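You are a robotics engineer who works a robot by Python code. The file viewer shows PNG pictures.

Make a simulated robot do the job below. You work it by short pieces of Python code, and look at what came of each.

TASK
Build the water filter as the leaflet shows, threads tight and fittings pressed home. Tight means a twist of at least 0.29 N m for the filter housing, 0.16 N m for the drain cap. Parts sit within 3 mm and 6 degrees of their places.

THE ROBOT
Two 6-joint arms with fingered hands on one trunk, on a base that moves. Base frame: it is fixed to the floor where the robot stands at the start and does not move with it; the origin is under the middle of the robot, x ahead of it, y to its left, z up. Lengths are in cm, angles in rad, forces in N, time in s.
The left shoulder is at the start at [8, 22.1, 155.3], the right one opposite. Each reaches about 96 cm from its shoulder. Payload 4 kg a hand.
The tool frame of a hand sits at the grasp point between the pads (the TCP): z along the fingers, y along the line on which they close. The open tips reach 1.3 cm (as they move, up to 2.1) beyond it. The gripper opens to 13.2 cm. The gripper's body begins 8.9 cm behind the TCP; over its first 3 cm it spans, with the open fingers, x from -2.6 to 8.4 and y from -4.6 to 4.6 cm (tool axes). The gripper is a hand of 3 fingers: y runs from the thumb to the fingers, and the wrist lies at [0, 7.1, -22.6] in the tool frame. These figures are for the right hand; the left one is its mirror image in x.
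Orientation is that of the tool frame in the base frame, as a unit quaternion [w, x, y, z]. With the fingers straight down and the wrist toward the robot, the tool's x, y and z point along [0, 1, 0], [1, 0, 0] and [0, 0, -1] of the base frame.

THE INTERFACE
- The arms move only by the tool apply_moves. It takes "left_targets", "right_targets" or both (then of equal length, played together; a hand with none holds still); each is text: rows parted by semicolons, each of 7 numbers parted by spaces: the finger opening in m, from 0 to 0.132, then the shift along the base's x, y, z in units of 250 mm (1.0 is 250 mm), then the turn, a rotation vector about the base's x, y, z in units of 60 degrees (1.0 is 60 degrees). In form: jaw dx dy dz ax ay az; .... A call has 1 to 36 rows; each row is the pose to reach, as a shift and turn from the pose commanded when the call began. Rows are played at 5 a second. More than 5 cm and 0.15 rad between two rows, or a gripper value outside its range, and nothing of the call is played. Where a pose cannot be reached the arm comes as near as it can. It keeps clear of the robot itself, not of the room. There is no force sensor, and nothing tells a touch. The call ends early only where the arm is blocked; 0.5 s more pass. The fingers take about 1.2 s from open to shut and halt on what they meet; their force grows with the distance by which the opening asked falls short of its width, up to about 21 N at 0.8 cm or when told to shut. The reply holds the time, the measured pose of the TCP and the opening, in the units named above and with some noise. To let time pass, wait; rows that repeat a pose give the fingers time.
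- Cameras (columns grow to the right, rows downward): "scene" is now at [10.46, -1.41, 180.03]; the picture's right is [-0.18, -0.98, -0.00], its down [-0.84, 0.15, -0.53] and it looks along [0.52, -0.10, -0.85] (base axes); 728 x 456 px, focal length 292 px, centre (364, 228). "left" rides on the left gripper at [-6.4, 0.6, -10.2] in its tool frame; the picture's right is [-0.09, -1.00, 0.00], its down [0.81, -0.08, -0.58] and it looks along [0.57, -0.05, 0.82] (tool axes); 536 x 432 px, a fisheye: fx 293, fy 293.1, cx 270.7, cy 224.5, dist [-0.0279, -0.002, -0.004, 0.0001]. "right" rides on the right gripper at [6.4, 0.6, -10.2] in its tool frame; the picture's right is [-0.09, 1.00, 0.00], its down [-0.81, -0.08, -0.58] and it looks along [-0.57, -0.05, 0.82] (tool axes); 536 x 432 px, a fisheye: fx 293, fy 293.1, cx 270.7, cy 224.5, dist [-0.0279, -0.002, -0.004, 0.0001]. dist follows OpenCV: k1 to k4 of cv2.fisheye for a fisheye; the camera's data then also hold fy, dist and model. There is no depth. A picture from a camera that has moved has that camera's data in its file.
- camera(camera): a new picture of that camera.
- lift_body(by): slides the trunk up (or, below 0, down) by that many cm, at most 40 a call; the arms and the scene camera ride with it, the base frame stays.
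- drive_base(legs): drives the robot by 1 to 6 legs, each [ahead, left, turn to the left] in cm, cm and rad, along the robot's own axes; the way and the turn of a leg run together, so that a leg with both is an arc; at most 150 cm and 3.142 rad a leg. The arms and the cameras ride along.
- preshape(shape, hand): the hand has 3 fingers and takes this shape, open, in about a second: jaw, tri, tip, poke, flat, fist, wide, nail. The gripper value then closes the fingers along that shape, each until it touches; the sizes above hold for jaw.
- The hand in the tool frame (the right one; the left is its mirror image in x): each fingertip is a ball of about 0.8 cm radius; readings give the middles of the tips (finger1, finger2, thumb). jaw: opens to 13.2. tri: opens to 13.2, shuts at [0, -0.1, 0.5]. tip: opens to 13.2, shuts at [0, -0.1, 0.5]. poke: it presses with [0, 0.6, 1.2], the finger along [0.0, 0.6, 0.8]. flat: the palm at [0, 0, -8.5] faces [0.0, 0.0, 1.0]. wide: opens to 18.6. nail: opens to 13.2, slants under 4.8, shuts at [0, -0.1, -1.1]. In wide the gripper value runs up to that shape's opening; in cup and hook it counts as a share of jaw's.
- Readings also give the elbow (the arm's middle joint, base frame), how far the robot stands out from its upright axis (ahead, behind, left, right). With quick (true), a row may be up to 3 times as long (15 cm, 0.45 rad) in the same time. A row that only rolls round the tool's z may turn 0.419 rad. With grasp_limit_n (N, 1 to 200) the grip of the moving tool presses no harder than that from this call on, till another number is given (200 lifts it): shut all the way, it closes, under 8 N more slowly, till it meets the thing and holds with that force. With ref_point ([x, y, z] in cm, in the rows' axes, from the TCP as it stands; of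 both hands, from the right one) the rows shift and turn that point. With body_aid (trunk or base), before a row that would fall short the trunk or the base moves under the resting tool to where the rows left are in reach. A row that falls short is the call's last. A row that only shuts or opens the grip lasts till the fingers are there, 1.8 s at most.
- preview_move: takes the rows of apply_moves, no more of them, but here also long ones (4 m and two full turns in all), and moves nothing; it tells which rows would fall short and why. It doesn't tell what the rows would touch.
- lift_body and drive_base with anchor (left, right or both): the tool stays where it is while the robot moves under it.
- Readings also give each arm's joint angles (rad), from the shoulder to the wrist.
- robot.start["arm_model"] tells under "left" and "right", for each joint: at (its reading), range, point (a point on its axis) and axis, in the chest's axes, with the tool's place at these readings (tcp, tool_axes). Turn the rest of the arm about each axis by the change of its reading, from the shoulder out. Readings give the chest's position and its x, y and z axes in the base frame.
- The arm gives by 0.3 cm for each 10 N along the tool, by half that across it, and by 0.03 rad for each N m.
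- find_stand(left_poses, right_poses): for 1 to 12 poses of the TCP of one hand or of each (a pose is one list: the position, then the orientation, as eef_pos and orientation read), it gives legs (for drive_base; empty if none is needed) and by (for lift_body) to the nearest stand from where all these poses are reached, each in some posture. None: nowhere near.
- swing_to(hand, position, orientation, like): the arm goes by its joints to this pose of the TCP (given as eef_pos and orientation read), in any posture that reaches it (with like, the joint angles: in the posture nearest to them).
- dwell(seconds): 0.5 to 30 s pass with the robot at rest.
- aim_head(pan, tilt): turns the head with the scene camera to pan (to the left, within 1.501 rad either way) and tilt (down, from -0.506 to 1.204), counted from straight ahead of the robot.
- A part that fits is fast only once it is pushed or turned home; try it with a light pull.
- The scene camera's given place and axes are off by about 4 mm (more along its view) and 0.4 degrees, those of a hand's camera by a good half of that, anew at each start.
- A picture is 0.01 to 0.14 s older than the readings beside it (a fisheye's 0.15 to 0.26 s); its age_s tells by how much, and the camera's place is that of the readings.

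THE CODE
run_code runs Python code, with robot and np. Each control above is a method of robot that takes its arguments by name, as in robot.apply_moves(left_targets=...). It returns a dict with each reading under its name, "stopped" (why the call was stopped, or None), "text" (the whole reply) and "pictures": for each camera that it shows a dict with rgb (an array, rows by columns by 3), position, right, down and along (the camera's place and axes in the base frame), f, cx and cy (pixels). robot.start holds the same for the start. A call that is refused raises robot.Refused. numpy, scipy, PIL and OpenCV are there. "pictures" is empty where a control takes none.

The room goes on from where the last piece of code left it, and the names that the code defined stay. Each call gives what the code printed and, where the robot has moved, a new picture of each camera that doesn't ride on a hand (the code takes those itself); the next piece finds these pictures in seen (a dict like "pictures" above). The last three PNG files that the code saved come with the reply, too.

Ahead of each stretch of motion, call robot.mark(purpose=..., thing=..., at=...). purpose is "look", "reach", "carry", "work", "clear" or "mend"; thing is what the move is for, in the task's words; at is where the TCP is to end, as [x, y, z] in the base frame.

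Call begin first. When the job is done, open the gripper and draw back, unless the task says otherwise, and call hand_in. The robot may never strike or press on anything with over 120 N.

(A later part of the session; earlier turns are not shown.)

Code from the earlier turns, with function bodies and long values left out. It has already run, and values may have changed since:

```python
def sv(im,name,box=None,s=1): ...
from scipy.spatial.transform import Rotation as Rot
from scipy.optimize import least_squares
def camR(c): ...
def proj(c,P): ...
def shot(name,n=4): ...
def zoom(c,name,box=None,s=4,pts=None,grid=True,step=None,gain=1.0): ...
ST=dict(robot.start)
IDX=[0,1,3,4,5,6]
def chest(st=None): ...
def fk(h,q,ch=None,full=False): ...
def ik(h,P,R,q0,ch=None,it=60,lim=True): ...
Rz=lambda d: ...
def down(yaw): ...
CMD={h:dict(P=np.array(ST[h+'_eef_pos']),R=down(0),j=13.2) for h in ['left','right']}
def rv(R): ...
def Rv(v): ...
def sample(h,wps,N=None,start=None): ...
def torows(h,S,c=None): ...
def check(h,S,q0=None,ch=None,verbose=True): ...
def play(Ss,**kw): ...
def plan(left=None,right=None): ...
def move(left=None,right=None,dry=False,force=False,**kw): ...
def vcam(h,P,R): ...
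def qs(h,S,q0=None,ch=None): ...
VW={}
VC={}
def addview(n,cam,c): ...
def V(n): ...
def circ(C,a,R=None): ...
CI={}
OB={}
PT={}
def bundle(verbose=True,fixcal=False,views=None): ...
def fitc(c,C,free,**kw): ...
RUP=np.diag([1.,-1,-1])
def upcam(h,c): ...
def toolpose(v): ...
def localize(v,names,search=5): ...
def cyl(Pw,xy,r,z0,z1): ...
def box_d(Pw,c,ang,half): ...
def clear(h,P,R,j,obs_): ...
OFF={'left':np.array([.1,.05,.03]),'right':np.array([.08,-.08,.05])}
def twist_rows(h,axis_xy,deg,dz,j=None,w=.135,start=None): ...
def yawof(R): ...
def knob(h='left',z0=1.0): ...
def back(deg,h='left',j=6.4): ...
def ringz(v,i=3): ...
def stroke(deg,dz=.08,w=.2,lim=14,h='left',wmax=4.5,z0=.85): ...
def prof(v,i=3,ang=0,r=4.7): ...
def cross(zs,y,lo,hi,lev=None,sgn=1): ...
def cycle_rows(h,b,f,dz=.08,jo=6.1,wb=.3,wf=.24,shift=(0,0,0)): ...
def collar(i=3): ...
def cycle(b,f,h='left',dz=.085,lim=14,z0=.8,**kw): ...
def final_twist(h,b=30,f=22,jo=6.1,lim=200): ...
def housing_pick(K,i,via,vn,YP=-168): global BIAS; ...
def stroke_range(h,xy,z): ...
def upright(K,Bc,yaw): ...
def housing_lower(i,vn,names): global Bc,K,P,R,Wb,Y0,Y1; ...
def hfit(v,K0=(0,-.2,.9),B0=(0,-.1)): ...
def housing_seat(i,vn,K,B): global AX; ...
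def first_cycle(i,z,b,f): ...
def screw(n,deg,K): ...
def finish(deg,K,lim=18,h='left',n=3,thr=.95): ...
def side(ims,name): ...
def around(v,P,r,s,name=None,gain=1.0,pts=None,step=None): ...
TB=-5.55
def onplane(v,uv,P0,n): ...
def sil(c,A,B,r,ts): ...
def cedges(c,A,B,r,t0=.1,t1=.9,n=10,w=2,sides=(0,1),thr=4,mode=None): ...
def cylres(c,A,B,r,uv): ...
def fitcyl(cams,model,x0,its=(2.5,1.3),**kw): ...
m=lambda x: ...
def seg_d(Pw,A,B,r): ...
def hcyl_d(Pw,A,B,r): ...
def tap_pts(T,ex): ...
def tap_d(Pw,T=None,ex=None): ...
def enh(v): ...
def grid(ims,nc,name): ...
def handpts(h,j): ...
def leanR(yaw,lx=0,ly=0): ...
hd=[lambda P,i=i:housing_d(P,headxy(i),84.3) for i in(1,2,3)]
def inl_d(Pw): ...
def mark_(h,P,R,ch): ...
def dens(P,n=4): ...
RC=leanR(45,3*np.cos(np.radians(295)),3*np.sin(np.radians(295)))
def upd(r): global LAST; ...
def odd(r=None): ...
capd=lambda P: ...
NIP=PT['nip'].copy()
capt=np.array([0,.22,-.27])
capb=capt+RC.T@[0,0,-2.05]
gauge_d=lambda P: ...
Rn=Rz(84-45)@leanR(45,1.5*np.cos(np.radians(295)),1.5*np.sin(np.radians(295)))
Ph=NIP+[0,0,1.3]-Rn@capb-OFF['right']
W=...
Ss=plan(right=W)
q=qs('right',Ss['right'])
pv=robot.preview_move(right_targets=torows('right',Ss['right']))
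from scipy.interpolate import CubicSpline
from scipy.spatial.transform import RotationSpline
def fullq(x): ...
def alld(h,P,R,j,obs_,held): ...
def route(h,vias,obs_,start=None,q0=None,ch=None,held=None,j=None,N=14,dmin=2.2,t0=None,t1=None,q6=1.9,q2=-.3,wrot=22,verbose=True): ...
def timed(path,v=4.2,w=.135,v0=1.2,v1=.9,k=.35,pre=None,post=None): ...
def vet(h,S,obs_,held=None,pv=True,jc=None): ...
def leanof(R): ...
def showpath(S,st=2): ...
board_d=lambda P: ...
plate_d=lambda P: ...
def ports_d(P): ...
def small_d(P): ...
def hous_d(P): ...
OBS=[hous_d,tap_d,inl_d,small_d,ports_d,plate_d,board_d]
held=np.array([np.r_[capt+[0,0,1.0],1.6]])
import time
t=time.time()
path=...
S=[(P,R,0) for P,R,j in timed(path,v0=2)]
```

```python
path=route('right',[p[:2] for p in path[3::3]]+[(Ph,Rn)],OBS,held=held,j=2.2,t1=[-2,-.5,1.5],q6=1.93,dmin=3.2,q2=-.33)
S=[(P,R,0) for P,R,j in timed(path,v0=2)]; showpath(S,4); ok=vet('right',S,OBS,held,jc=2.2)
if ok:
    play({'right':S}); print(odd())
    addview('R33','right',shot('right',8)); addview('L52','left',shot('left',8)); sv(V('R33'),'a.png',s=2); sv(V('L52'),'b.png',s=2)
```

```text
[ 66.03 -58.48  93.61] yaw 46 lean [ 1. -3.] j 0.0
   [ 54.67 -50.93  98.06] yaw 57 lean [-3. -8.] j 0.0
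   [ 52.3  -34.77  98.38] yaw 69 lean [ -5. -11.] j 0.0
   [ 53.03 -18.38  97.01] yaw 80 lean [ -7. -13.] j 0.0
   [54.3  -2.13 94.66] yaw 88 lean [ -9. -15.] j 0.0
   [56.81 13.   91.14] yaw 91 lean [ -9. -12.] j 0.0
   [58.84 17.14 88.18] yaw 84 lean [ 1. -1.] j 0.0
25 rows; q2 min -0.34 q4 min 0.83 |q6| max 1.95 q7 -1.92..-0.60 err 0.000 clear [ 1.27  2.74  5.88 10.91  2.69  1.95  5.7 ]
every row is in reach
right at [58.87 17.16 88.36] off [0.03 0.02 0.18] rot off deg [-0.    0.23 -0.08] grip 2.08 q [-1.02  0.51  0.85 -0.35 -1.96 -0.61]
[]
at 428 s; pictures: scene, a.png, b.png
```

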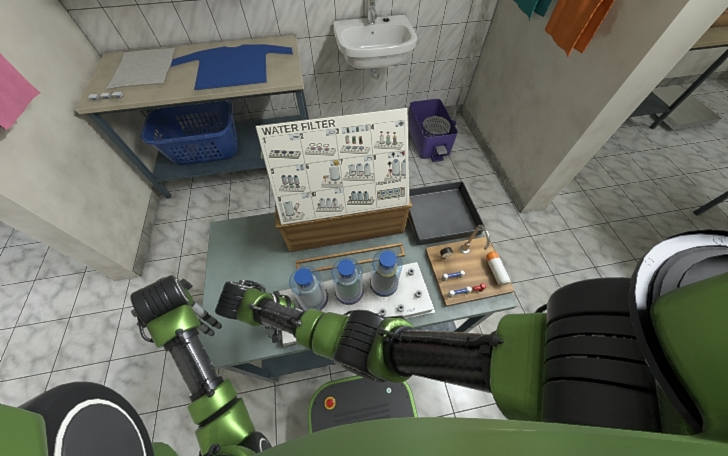

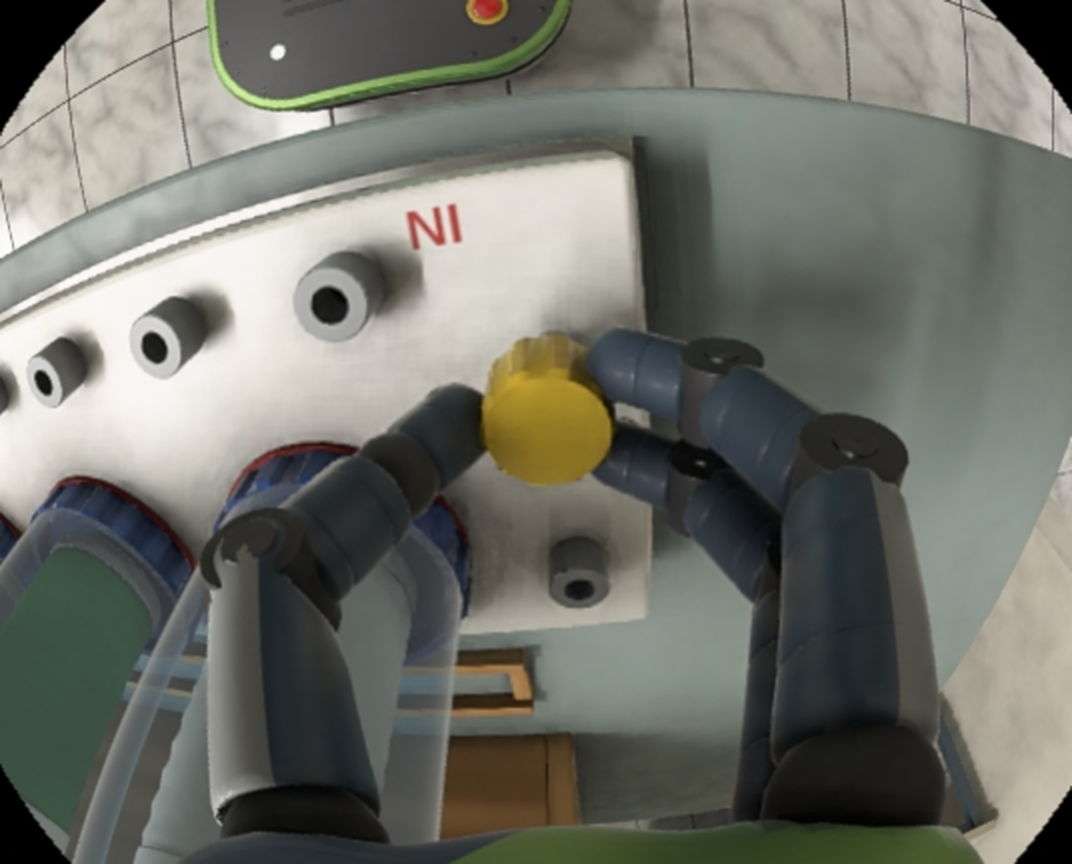

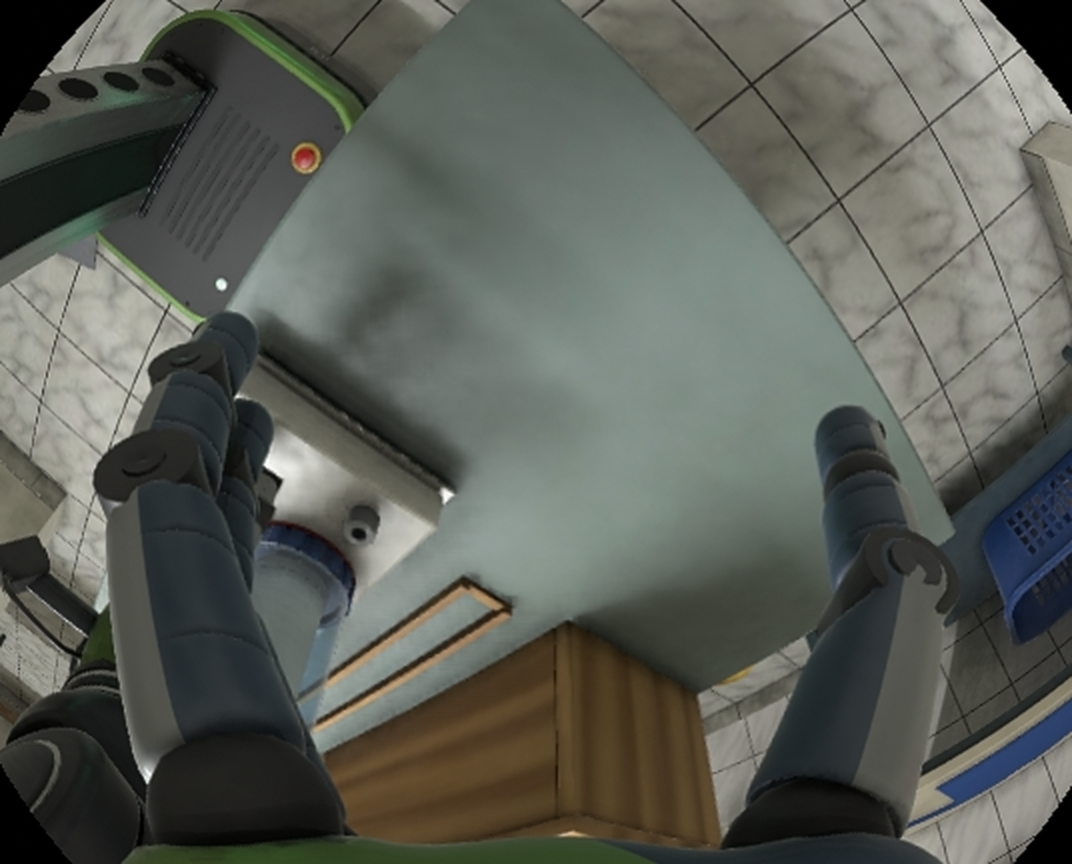

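```python
localize('R33',['p1','p2','p3','pg'],search=7)
bundle(verbose=['p1','p2','p3','pg','nip'])
NIP=PT['nip'].copy(); P,R=toolpose('R33'); print('true-cmd',P-CMD['right']['P'],np.degrees(rv(R@CMD['right']['R'].T)))
u=upcam('right',VW['R33'][1]); f=fitc(u,np.r_[0,-.2,.28,1.36],[0,1,2],search=4,scales=(.97,1,1.03),arc=(0,75)); print(f)
f2=fitc(u,np.r_[0,-.2,.28,1.36],[0,1],search=4,scales=(.97,1,1.03)); print(f2)
fb=fitc(u,np.r_[0,-.2,.28-2.05,1.4],[0,1],search=3,scales=(1,),arc=(180,65),pol=1); print('bottom',fb)
print('top world',P+R@(RUP@f2[0][:3]),'bottom',P+R@(RUP@fb[0][:3]),NIP)
zoom(V('R33'),'a.png',(220,140,330,260),9,pts=np.vstack([proj(u,np.vstack([circ(f2[0],np.linspace(0,6.28,24)),circ(fb[0],np.linspace(-1.5,1.5,14))])),proj(V('R33'),circ(np.r_[NIP[:2],83.9,.58],np.linspace(0,6.28,12)))]))
```

```text
R33 VC [ 0.   -0.23 -0.09  0.01 -0.02  0.03] {'p1': 0.03, 'p2': 0.03, 'p3': 0.03, 'pg': 0.03}
cost 557.7 it 5
left [-0.16 -0.11 -0.16  0.18  0.16  0.01] sd [0.03 0.07 0.1  0.05 0.05 0.04]
right [-0.09 -0.14 -0.36  0.18  0.1   0.14] sd [0.04 0.08 0.1  0.05 0.05 0.05]
scene [ 0.12  0.13 -0.71 -0.09 -0.02  0.09] sd [0.31 0.31 0.27 0.19 0.19 0.17]
p1     [55.93 12.25 85.54  0.5 ] sd [0.03 0.03 0.12] R2:0.10 R3:0.09 L1:0.20 L2:0.18 R6:0.24 L13:0.09 L14:0.14 L27:0.07 L28:0.08 L44:0.23 L45:0.16 L45s:0.16 L46:0.08 L47:0.14 L48:0.09 R33:0.13
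p2     [55.46  6.27 85.54  0.5 ] sd [0.03 0.03 0.12] R2:0.13 R3:0.08 R6:0.18 L13:0.07 L14:0.08 L27:0.09 L28:0.08 L41:0.16 L44:0.15 L45:0.07 L45s:0.10 L46:0.15 L47:0.23 L48:0.18 R33:0.06
p3     [55.    0.29 85.53  0.5 ] sd [0.03 0.03 0.12] R2:0.14 R3:0.19 R9:0.23 L10:0.08 L11:0.13 L13:0.06 L14:0.05 L23:0.08 L24:0.11 L27:0.08 L28:0.09 L41:0.26 L42:0.27 L42s:0.12 L44:0.23 L45:0.09 L45s:0.08 R33:0.13
pg     [67.01 16.7  85.55  0.5 ] sd [0.03 0.03 0.12] R2:0.11 R3:0.15 L1:0.15 L2:0.14 R4:0.09 R6:0.11 L5:0.09 L13:0.15 L14:0.17 L27:0.12 L28:0.14 L29:0.15 L44:0.28 L46:0.31 L47:0.27 L48:0.20 R33:0.08
nip    [59.01 17.24 85.13] sd [0.04 0.04 0.15] L1:0.6 L12:0.3 L27:0.6 L45:0.2 L44:0.2 L46:0.6
true-cmd [ 0.1  -0.06  0.2 ] [ 0.    0.34 -0.17]
(array([-0.19, -0.08, -0.04,  1.36]), 47, np.float64(0.1183415102532144))
(array([ 0.02, -0.07,  0.28,  1.36]), 43, np.float64(0.5696772493656135))
bottom (array([ 0.07, -0.22, -1.77,  1.4 ]), 27, np.float64(0.27604056404949096))
top world [58.93 17.15 88.65] bottom [58.84 17.33 86.61] [59.01 17.24 85.13]
at 428 s; pictures: a.png
```

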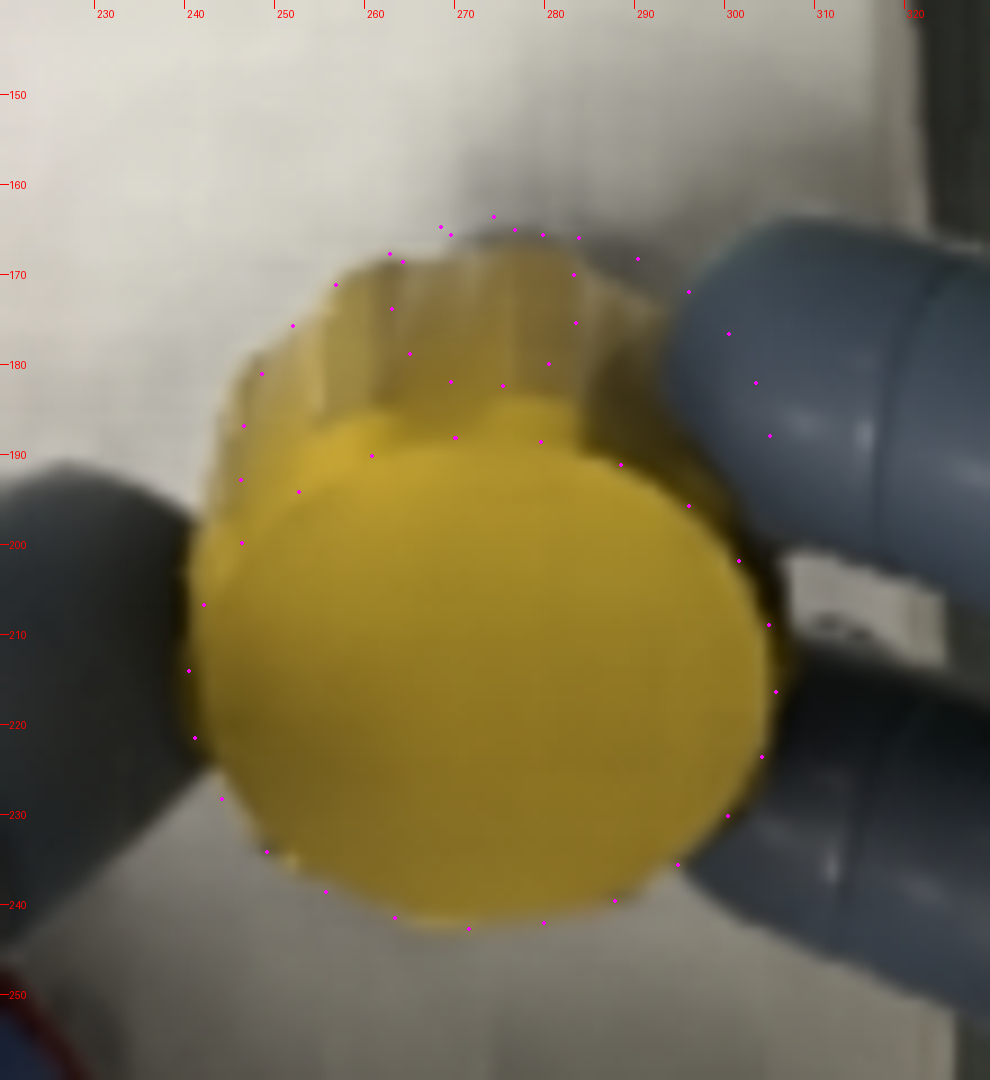

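```python
cb=RUP@np.array([.02,-.15,-1.75]); c=CMD['right']; ofs=P-c['P']; dRo=R@c['R'].T
Rt=Rv(-rv(dRo)*.6)@down(84)
Pt=np.r_[NIP[:2],84.65]-down(84)@cb-ofs; print(Pt,c['P'])
move(right=[dict(P=Pt+[0,0,.9],R=Rt,v=.7,b=1),dict(P=Pt,v=.4)]); print(odd())
def capfit(v,z0=.28):
    u=upcam('right',VW[v][1]); f=fitc(u,np.r_[0,-.12,z0,1.33],[0,1],search=6,scales=(.97,1,1.03),arc=(0,80))[0][:3]; return f
addview('R34','right',shot('right',6)); localize('R34',['p1','p2','p3','pg']); P,R=toolpose('R34'); K=capfit('R34'); print('true-cmd',P-CMD['right']['P'],'cap top',K,P+R@(RUP@K),'R33',capfit('R33'))
side([zoom(V(v),None,(220,140,330,260),6) for v in['R33','R34']],'a.png')
```

```text
[58.92 17.15 86.2 ] [58.84 17.14 88.18]
right at [59.1  17.18 86.51] off [0.18 0.03 0.31] rot off deg [ 0.01  0.32 -0.18] grip 2.12 q [-1.03  0.55  0.74 -0.36 -1.88 -0.56]
[]
R34 VC [ 0.09 -0.04 -0.15 -0.02  0.02  0.06] {'p1': 0.01, 'p2': 0.05, 'p3': 0.51, 'pg': 0.04}
true-cmd [ 0.17 -0.03  0.3 ] cap top [ 0.01 -0.09  0.28] [59.08 17.21 86.78] R33 [ 0.03 -0.09  0.28]
at 430 s; pictures: scene, a.png
```

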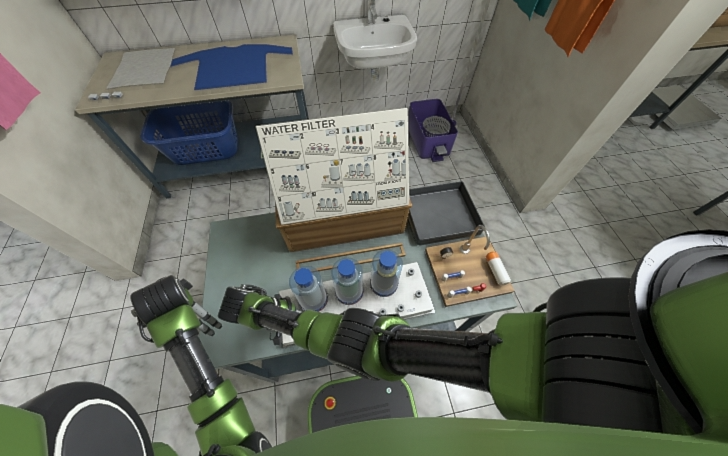

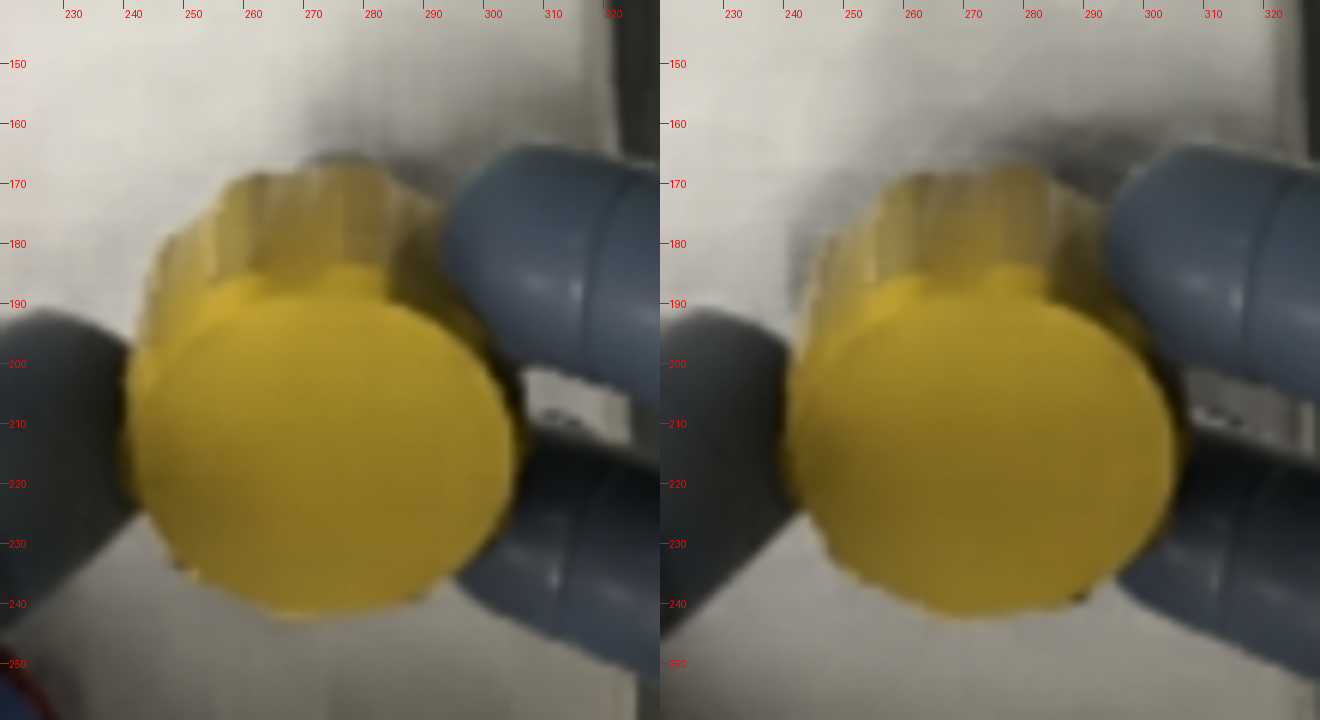

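```python
robot.mark(purpose='work',thing='drain cap',at=[59.0,17.25,85.9])
AXC=NIP[:2]-np.array([.13,-.04])
c=dict(CMD['right']); c['P']=c['P']+[-.04,0,-.2]
S=[(c['P'],c['R'],0)]+twist_rows('right',AXC,-86,-.15,start=c)
if vet('right',S,[hous_d,ports_d,plate_d],jc=2.2):
    play({'right':S},grasp_limit_n=14); print(odd())
    addview('R35','right',shot('right',6)); sv(V('R35'),'a.png',s=2)
```

```text
14 rows; q2 min 0.51 q4 min 0.58 |q6| max 1.90 q7 -0.55..0.76 err 0.000 clear [1.57 1.04 0.53]
every row is in reach
right at [59.05 17.27 86.04] off [0.3  0.   0.19] rot off deg [-0.04 -0.07  0.11] grip 2.13 q [-0.85  0.5   0.79  0.48 -1.81  0.76]
[]
at 433 s; pictures: scene, a.png
```

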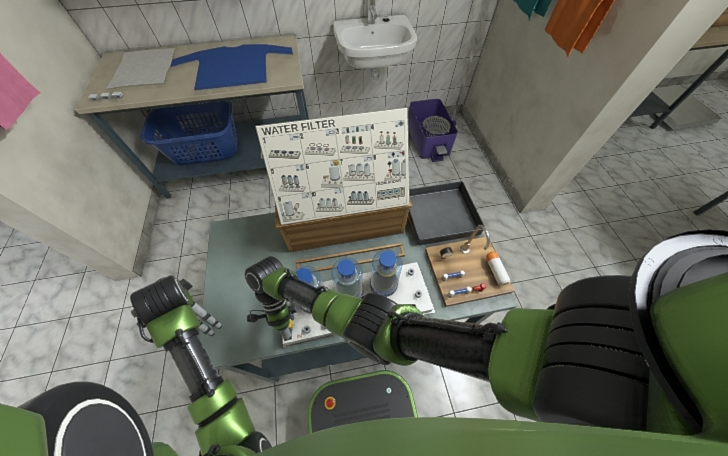

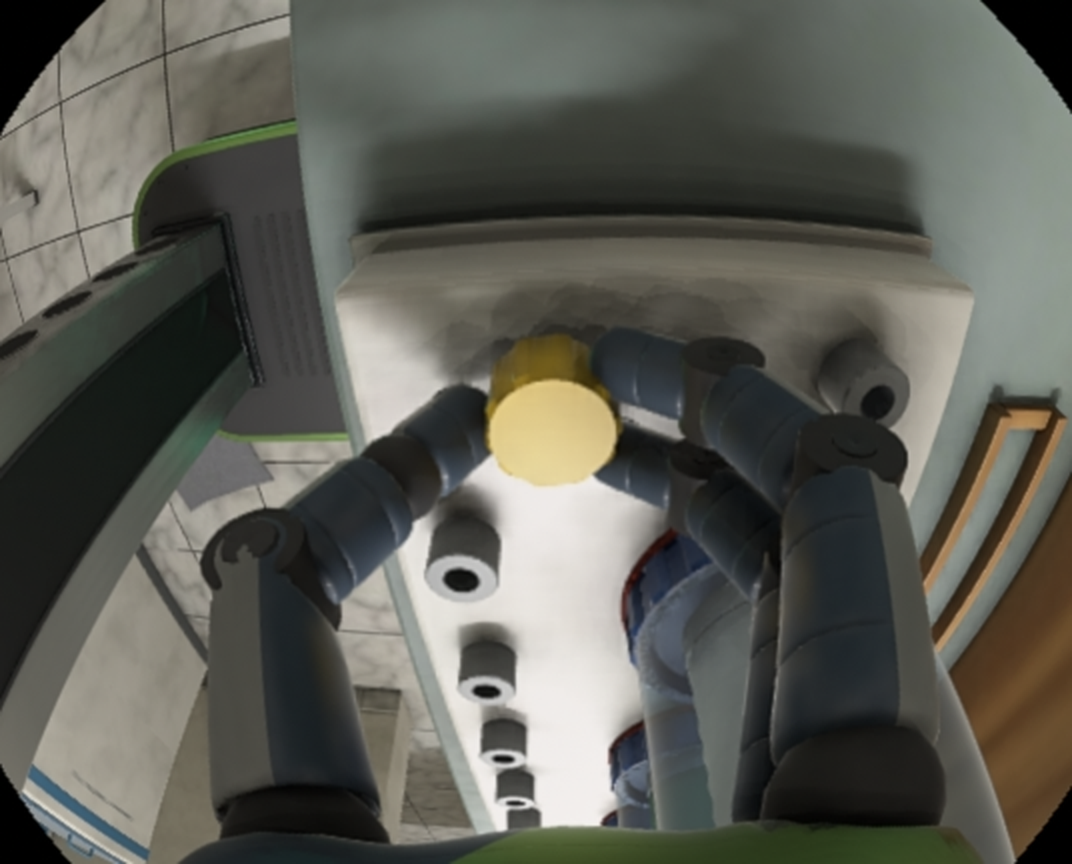

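```python
localize('R35',['p1','p2','p3','pg'],search=6); P,R=toolpose('R35'); K=capfit('R35'); print('true-cmd',P-CMD['right']['P'],np.degrees(rv(R@CMD['right']['R'].T)),'cap top',K,P+R@(RUP@K))
def rawpose(v):
    h,c=VW[v]; t=vcam(h,np.zeros(3),np.eye(3)); R=camR(c)@camR(t).T; return np.array(c['position'])-R@t['position'],R
for v in['R33','R34','R35']: print(v,rawpose(v)[0],toolpose(v)[0])
print(CMD['right']['P'],ST['right_fingertips'])
side([zoom(V(v),None,(220,140,330,260),6) for v in['R34','R35']],'a.png')
ps=shot('scene',8); zoom(ps,'b.png',(260,300,320,350),16,step=5)
```

```text
R35 VC [-0.28 -0.13  0.01 -0.03 -0.02 -0.02] {'p1': 0.02, 'p2': 0.02, 'p3': 0.06, 'pg': 0.04}
true-cmd [ 0.09 -0.07  0.15] [0.06 0.02 0.08] cap top [-0.04 -0.17  0.28] [59.01 17.16 86.28]
R33 [59.11 17.05 88.41] [58.94 17.08 88.37]
R34 [59.18 17.   86.41] [59.09 17.12 86.5 ]
R35 [59.11 17.07 86.08] [58.84 17.2  86.  ]
[58.75 17.27 85.85] [[1.26, 1.69, 0.4], [-1.19, 1.5, 0.5], [0.06, -1.93, 0.45]]
at 433 s; pictures: a.png, b.png
```

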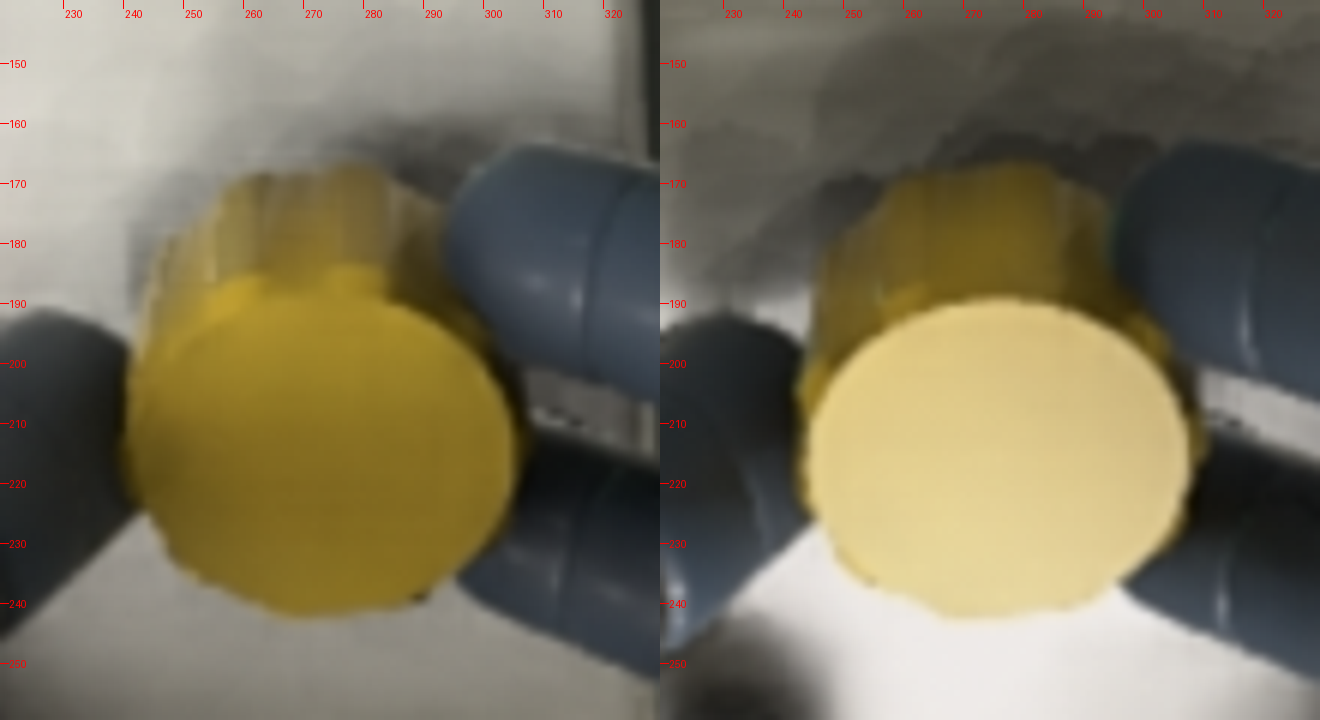

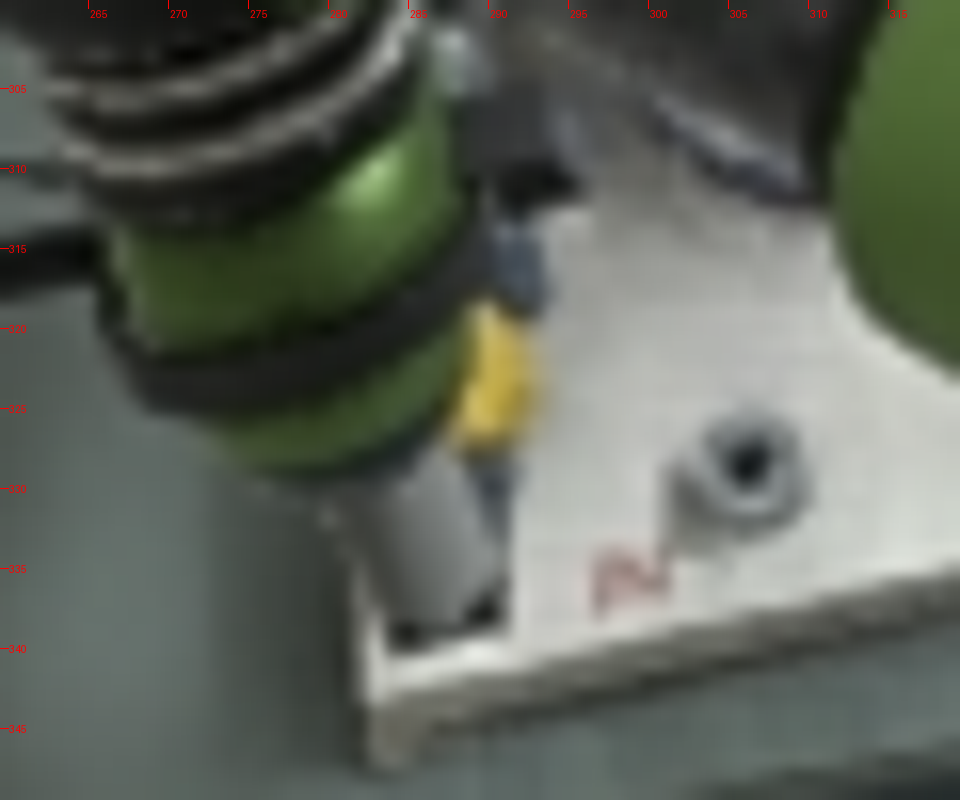

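```python
c=CMD['right']; Pn=np.r_[NIP[:2]-[.11,-.06],c['P'][2]-.03]; Rn=down(yawof(c['R']))
keep=dict(c); CMD['right']=dict(P=Pn,R=Rn,j=3.7); S=cycle_rows('right',86,86,.17,jo=3.7); CMD['right']=keep
S=[(c['P'],c['R'],3.7)]+S
vet('right',S,[hous_d,ports_d,plate_d],pv=False,jc=3.7)
play({'right':S},grasp_limit_n=14); print(odd())
def capstate(v):
    addview(v,'right',shot('right',5)); localize(v,['p1','p2','pg'],search=6); P,R=toolpose(v); K=capfit(v); u=upcam('right',VW[v][1])
    W=P+R@(RUP@K); o,d=np.array(V(v)['position']),None; d=W-o; t=((NIP[:2]-o[:2])@d[:2])/(d[:2]@d[:2])
    print('true-cmd',P-CMD['right']['P'],'rot %.2f'%np.degrees(rv(R@CMD['right']['R'].T))[2],'K',K,'top on the axis %.2f'%(o+t*d)[2],ST['right_fingertips'])
capstate('R36'); side([zoom(V(v),None,(220,140,330,260),6) for v in['R35','R36']],'a.png')
```

```text
18 rows; q2 min 0.51 q4 min 0.53 |q6| max 1.88 q7 -0.55..0.76 err 0.000 clear [1.47 0.51 0.33]
right at [59.12 17.29 85.83] off [ 0.22 -0.01  0.18] rot off deg [-0.16 -0.16  0.28] grip 2.11 q [-0.85  0.51  0.78  0.47 -1.8   0.76]
[]
R36 VC [-0.    0.01 -0.09 -0.06  0.02 -1.1 ] {'p1': 0.06, 'p2': 0.44, 'pg': 3.49}
true-cmd [ 0.16 -0.07  0.19] rot 0.98 K [-0.16 -0.01  0.28] top on the axis 86.36 [[1.11, 1.44, 0.44], [-1.18, 1.42, 0.42], [-0.04, -2.13, 0.34]]
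at 439 s; pictures: scene, a.png
```

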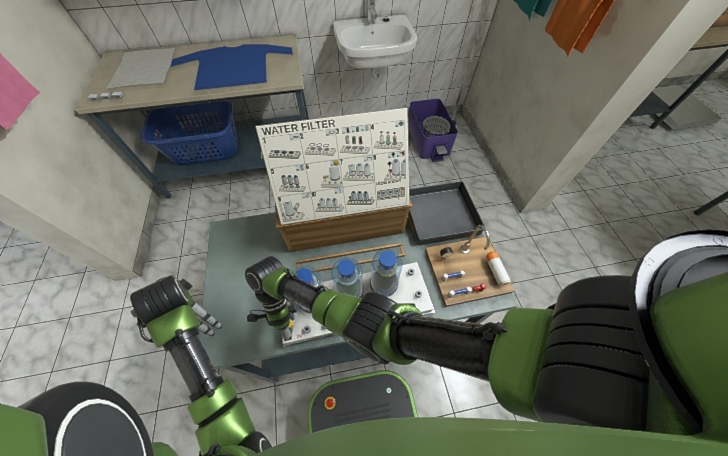

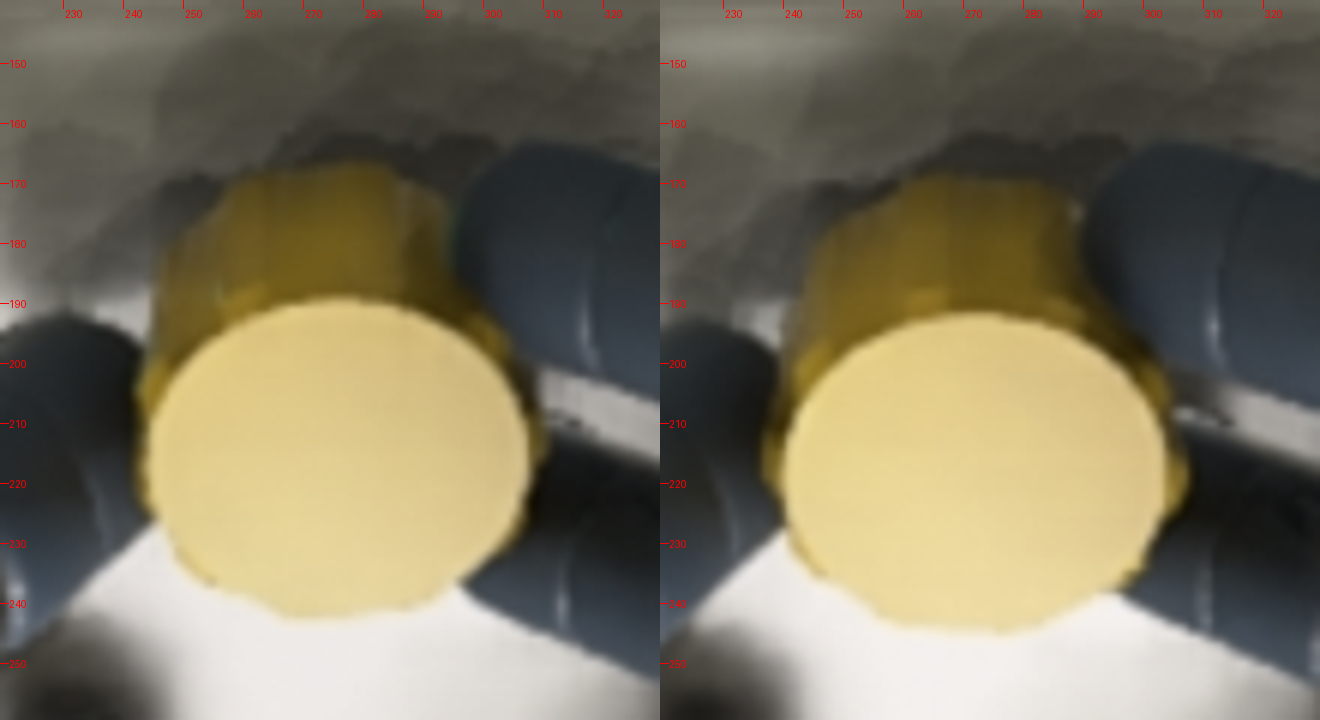

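```python
def captop(v):
    VC[v]=np.zeros(6); OB.pop((v,'pg'),None); localize(v,['p1','p2','p3'],search=6); P,R=toolpose(v); u=upcam('right',VW[v][1])
    K=fitc(u,np.r_[0,-.1,.35,1.28],[0,1,3],search=6,scales=(.97,1,1.03),pol=-1)[0]
    W=P+R@(RUP@K[:3]); o=np.array(V(v)['position']); d=W-o; t=((NIP[:2]-o[:2])@d[:2])/(d[:2]@d[:2])
    print('  ',v,'TCP',P,'rot %.2f'%np.degrees(rv(rawpose(v)[1]@CMD['right']['R'].T))[2],'K',K,'top on the axis %.2f, r %.3f'%((o+t*d)[2],K[3]*t)); return (o+t*d)[2]-P[2]
captop('R35'); kz=captop('R36')
def capcycle(v,b=86,f=86,dz=.08,lim=14,sh=0):
    S=cycle_rows('right',b,f,dz,jo=3.7,shift=(0,0,sh)); play({'right':S},grasp_limit_n=lim); addview(v,'right',shot('right',5)); print(ST['right_fingertips']); return captop(v)
kz=capcycle('R37',sh=.04)
side([zoom(V(v),None,(220,140,330,260),6) for v in['R36','R37']],'a.png')
```

```text
R35 VC [-0.27 -0.13 -0.03  0.   -0.02  0.  ] {'p1': 0.01, 'p2': 0.04, 'p3': 0.03}
   R35 TCP [58.86 17.23 86.03] rot 0.08 K [ 0.02 -0.18  0.35  1.33] top on the axis 86.36, r 1.328
R36 VC [ 0.    0.   -0.18 -0.02  0.09 -1.11] {'p1': 0.42, 'p2': 0.08, 'p3': 0.51}
   R36 TCP [59.09 17.3  85.91] rot 0.06 K [-0.08 -0.02  0.35  1.33] top on the axis 86.27, r 1.332
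right at [59.01 17.47 85.75] off [0.11 0.17 0.14] rot off deg [ 0.08 -0.08 -0.21] grip 2.03 q [-0.85  0.51  0.78  0.48 -1.8   0.76]
[[1.22, 1.56, 0.54], [-1.29, 1.62, 0.54], [0.0, -2.06, 0.45]]
R37 VC [-0.18 -0.1  -0.07 -0.01 -0.02  0.01] {'p1': 0.01, 'p2': 0.02, 'p3': 0.04}
   R37 TCP [58.91 17.29 85.76] rot -0.21 K [-0.16 -0.11  0.35  1.34] top on the axis 86.27, r 1.315
at 446 s; pictures: scene, a.png
```

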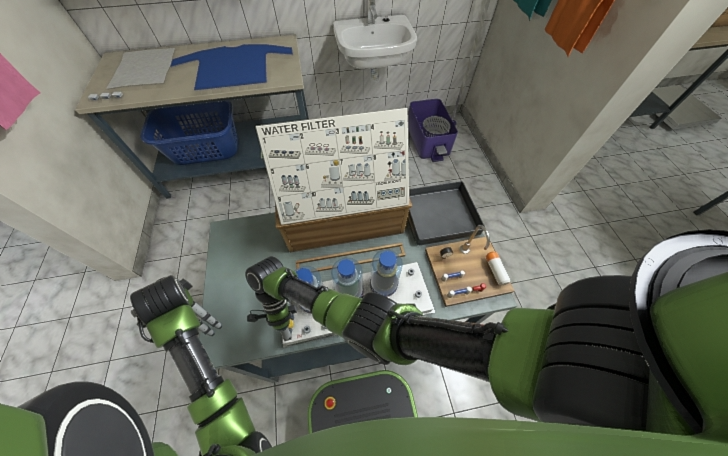

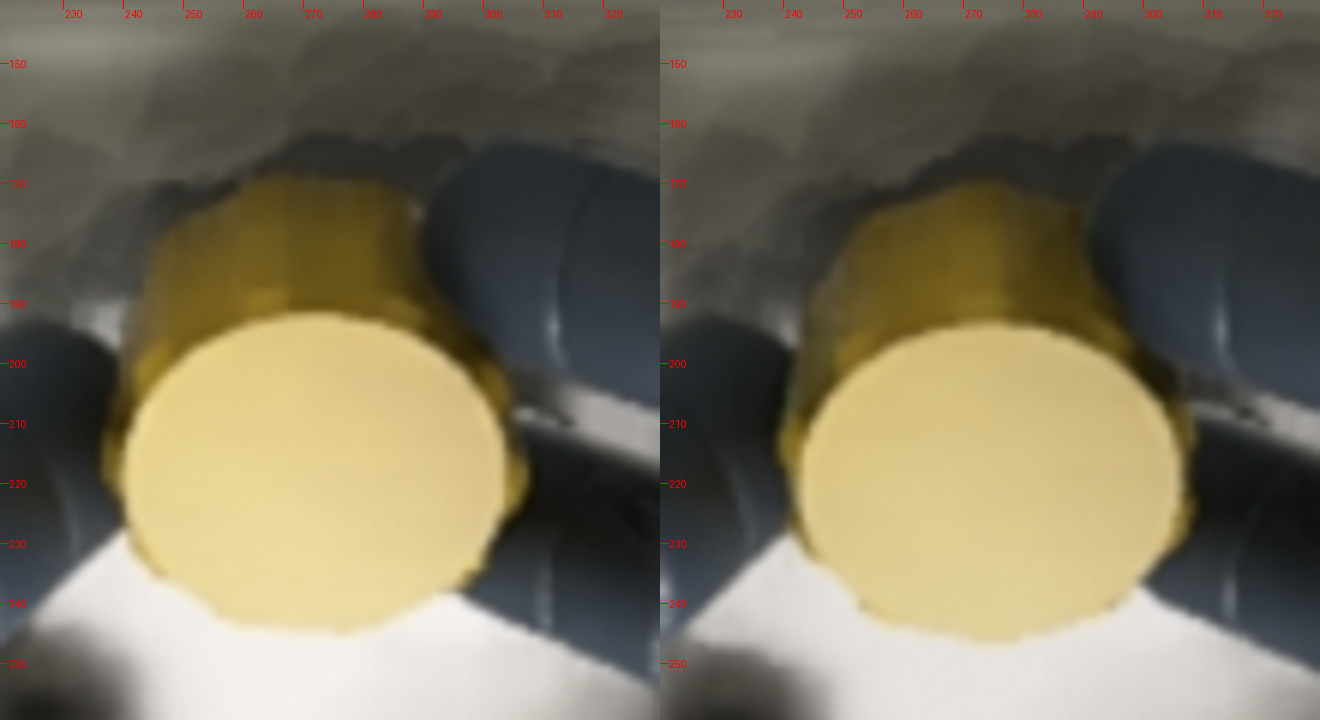

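```python
for k in list(OB):
    if k[0]=='R36': OB.pop(k)
def rawrot(v): return np.degrees(rv(rawpose(v)[1]@CMD['right']['R'].T))[2]
n=38
for k in range(3):
    v='R%d'%n; n+=1; kz=capcycle(v,sh=float(np.clip((kz-.42)*.4,-.05,.08))+.03,dz=.07)
    if rawrot(v)>.45 or ST['right_grip_width']>2.5: break
side([zoom(V('R%d'%i),None,(220,140,330,260),4) for i in range(37,n)],'a.png')
```

```text
right at [59.05 17.24 85.78] off [ 0.15 -0.06  0.17] rot off deg [-0.16  0.16 -0.05] grip 2.19 q [-0.85  0.52  0.76  0.48 -1.8   0.75]
[[1.21, 1.52, 0.51], [-1.29, 1.62, 0.54], [0.0, -1.99, 0.34]]
R38 VC [-0.07 -0.14  0.05  0.07  0.04 -0.1 ] {'p1': 0.4, 'p2': 0.05, 'p3': 0.46}
   R38 TCP [58.99 17.34 85.75] rot 0.03 K [-0.19 -0.07  0.35  1.35] top on the axis 86.21, r 1.331
right at [59.   17.22 85.81] off [ 0.1  -0.08  0.22] rot off deg [-0.08 -0.08 -0.21] grip 1.78 q [-0.85  0.51  0.78  0.48 -1.8   0.76]
[[1.22, 1.6, 0.44], [-1.29, 1.62, 0.54], [0.02, -1.91, 0.45]]
R39 VC [-0.1  -0.06 -0.04  0.02  0.04 -0.09] {'p1': 0.09, 'p2': 0.05, 'p3': 0.49}
   R39 TCP [58.89 17.25 85.7 ] rot -0.22 K [-0.11 -0.16  0.35  1.34] top on the axis 86.20, r 1.321
right at [59.  17.2 85.8] off [ 0.1  -0.1   0.22] rot off deg [ 0.    0.16 -0.45] grip 1.91 q [-0.85  0.51  0.77  0.48 -1.8   0.76]
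[[1.22, 1.6, 0.44], [-1.16, 1.48, 0.5], [0.02, -1.91, 0.45]]
R40 VC [-0.16 -0.04 -0.13 -0.01  0.04 -0.14] {'p1': 0.11, 'p2': 0.09, 'p3': 0.47}
   R40 TCP [58.95 17.33 85.82] rot -0.46 K [-0.07 -0.15  0.35  1.33] top on the axis 86.13, r 1.336
at 464 s; pictures: scene, a.png
```

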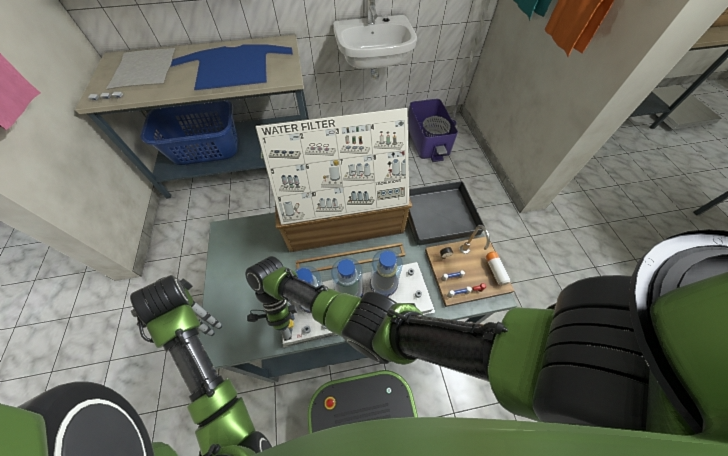

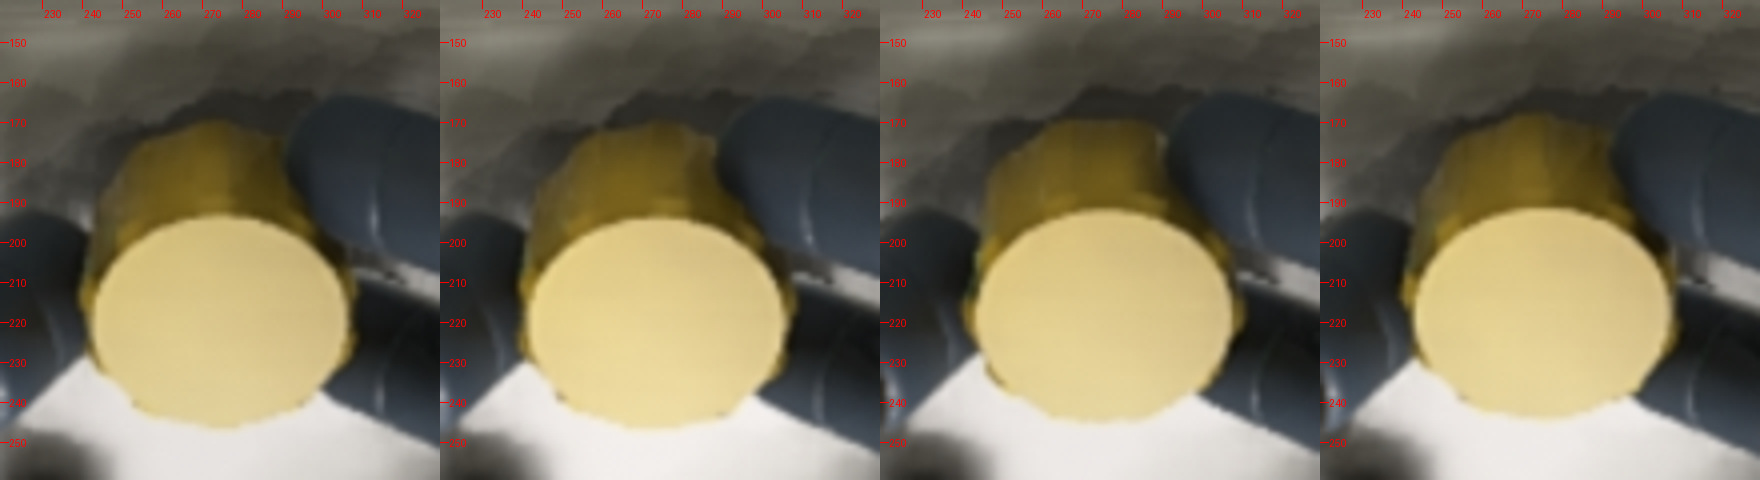

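```python
n0=n
for k in range(2):
    v='R%d'%n; n+=1; kz=capcycle(v,sh=0.02,dz=.07)
    side_=np.linalg.norm((rawpose(v)[0]-CMD['right']['P'])[:2]-[.18,-.08])
    if rawrot(v)>.35 or ST['right_grip_width']>2.45 or side_>.25: print('stop',rawrot(v),side_); break
side([zoom(V('R%d'%i),None,(220,140,330,260),5) for i in range(n0-1,n)],'a.png')
```

```text
right at [59.03 17.4  85.67] off [0.13 0.1  0.14] rot off deg [ 0.    0.   -0.21] grip 1.92 q [-0.85  0.52  0.77  0.48 -1.79  0.76]
[[1.22, 1.6, 0.44], [-1.16, 1.48, 0.5], [0.02, -1.91, 0.45]]
R41 VC [-0.05 -0.02  0.06  0.08  0.07 -0.28] {'p1': 0.42, 'p2': 0.05, 'p3': 0.49}
   R41 TCP [58.94 17.22 85.58] rot -0.14 K [-0.11 -0.11  0.35  1.34] top on the axis 86.10, r 1.319
right at [59.13 17.24 85.66] off [ 0.23 -0.06  0.18] rot off deg [ 0.    0.   -0.21] grip 2.07 q [-0.85  0.52  0.76  0.48 -1.79  0.75]
[[1.22, 1.6, 0.44], [-1.16, 1.48, 0.5], [0.04, -2.03, 0.31]]
R42 VC [-0.19 -0.05  0.03  0.06  0.05 -0.22] {'p1': 0.42, 'p2': 0.04, 'p3': 0.5}
   R42 TCP [58.97 17.27 85.55] rot -0.12 K [-0.15 -0.09  0.35  1.34] top on the axis 86.06, r 1.321
at 476 s; pictures: scene, a.png
```

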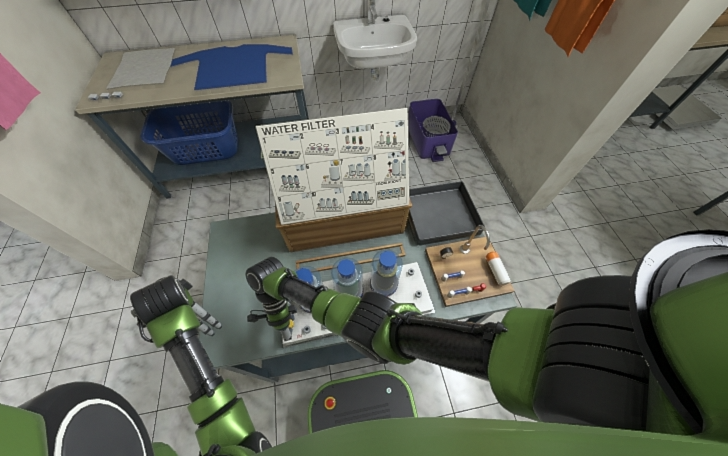

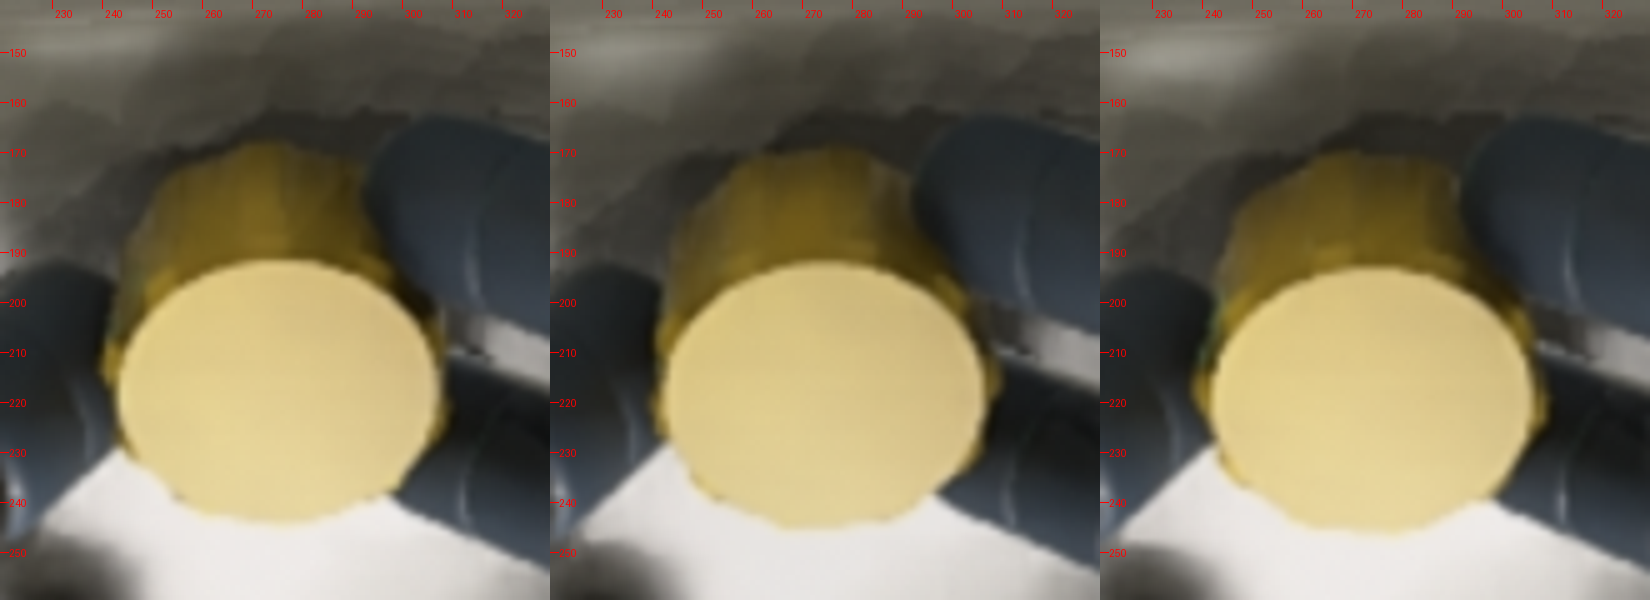

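```python
n0=n
for k in range(3):
    v='R%d'%n; n+=1; kz=capcycle(v,sh=0.04,dz=.04)
    side_=np.linalg.norm((rawpose(v)[0]-CMD['right']['P'])[:2]-[.18,-.08])
    if rawrot(v)>.2 or ST['right_grip_width']>2.45 or side_>.25: print('stop',rawrot(v),side_); break
side([zoom(V('R%d'%i),None,(220,140,330,260),4) for i in range(n0-1,n)],'a.png')
```

```text
right at [59.17 17.24 85.66] off [ 0.27 -0.06  0.18] rot off deg [ 0.    0.   -0.21] grip 2.15 q [-0.85  0.52  0.76  0.48 -1.79  0.76]
[[1.22, 1.6, 0.44], [-1.16, 1.48, 0.5], [-0.07, -2.07, 0.26]]
R43 VC [-0.17 -0.05 -0.03  0.03  0.04 -0.11] {'p1': 0.41, 'p2': 0.03, 'p3': 0.5}
   R43 TCP [59.02 17.29 85.59] rot -0.21 K [-0.11 -0.05  0.35  1.33] top on the axis 86.02, r 1.323
right at [58.99 17.33 85.62] off [0.09 0.03 0.14] rot off deg [-0.16 -0.16 -0.37] grip 2.03 q [-0.85  0.51  0.77  0.48 -1.79  0.76]
[[1.22, 1.6, 0.44], [-1.26, 1.73, 0.49], [0.05, -1.94, 0.36]]
R44 VC [-0.18 -0.14 -0.06 -0.02 -0.03  0.02] {'p1': 0.02, 'p2': 0.06, 'p3': 0.06}
   R44 TCP [58.88 17.35 85.63] rot -0.20 K [-0.12 -0.16  0.35  1.33] top on the axis 85.99, r 1.328
right at [59.07 17.26 85.64] off [ 0.17 -0.04  0.16] rot off deg [ 0.16 -0.33 -0.05] grip 2.02 q [-0.85  0.51  0.77  0.47 -1.79  0.75]
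[[1.16, 1.45, 0.48], [-1.18, 1.51, 0.43], [0.04, -1.97, 0.27]]
R45 VC [-0.05 -0.06 -0.18 -0.01  0.07 -0.24] {'p1': 0.42, 'p2': 0.08, 'p3': 0.52}
   R45 TCP [59.04 17.33 85.66] rot -0.01 K [-0.05 -0.06  0.35  1.33] top on the axis 85.94, r 1.338
at 494 s; pictures: scene, a.png
```

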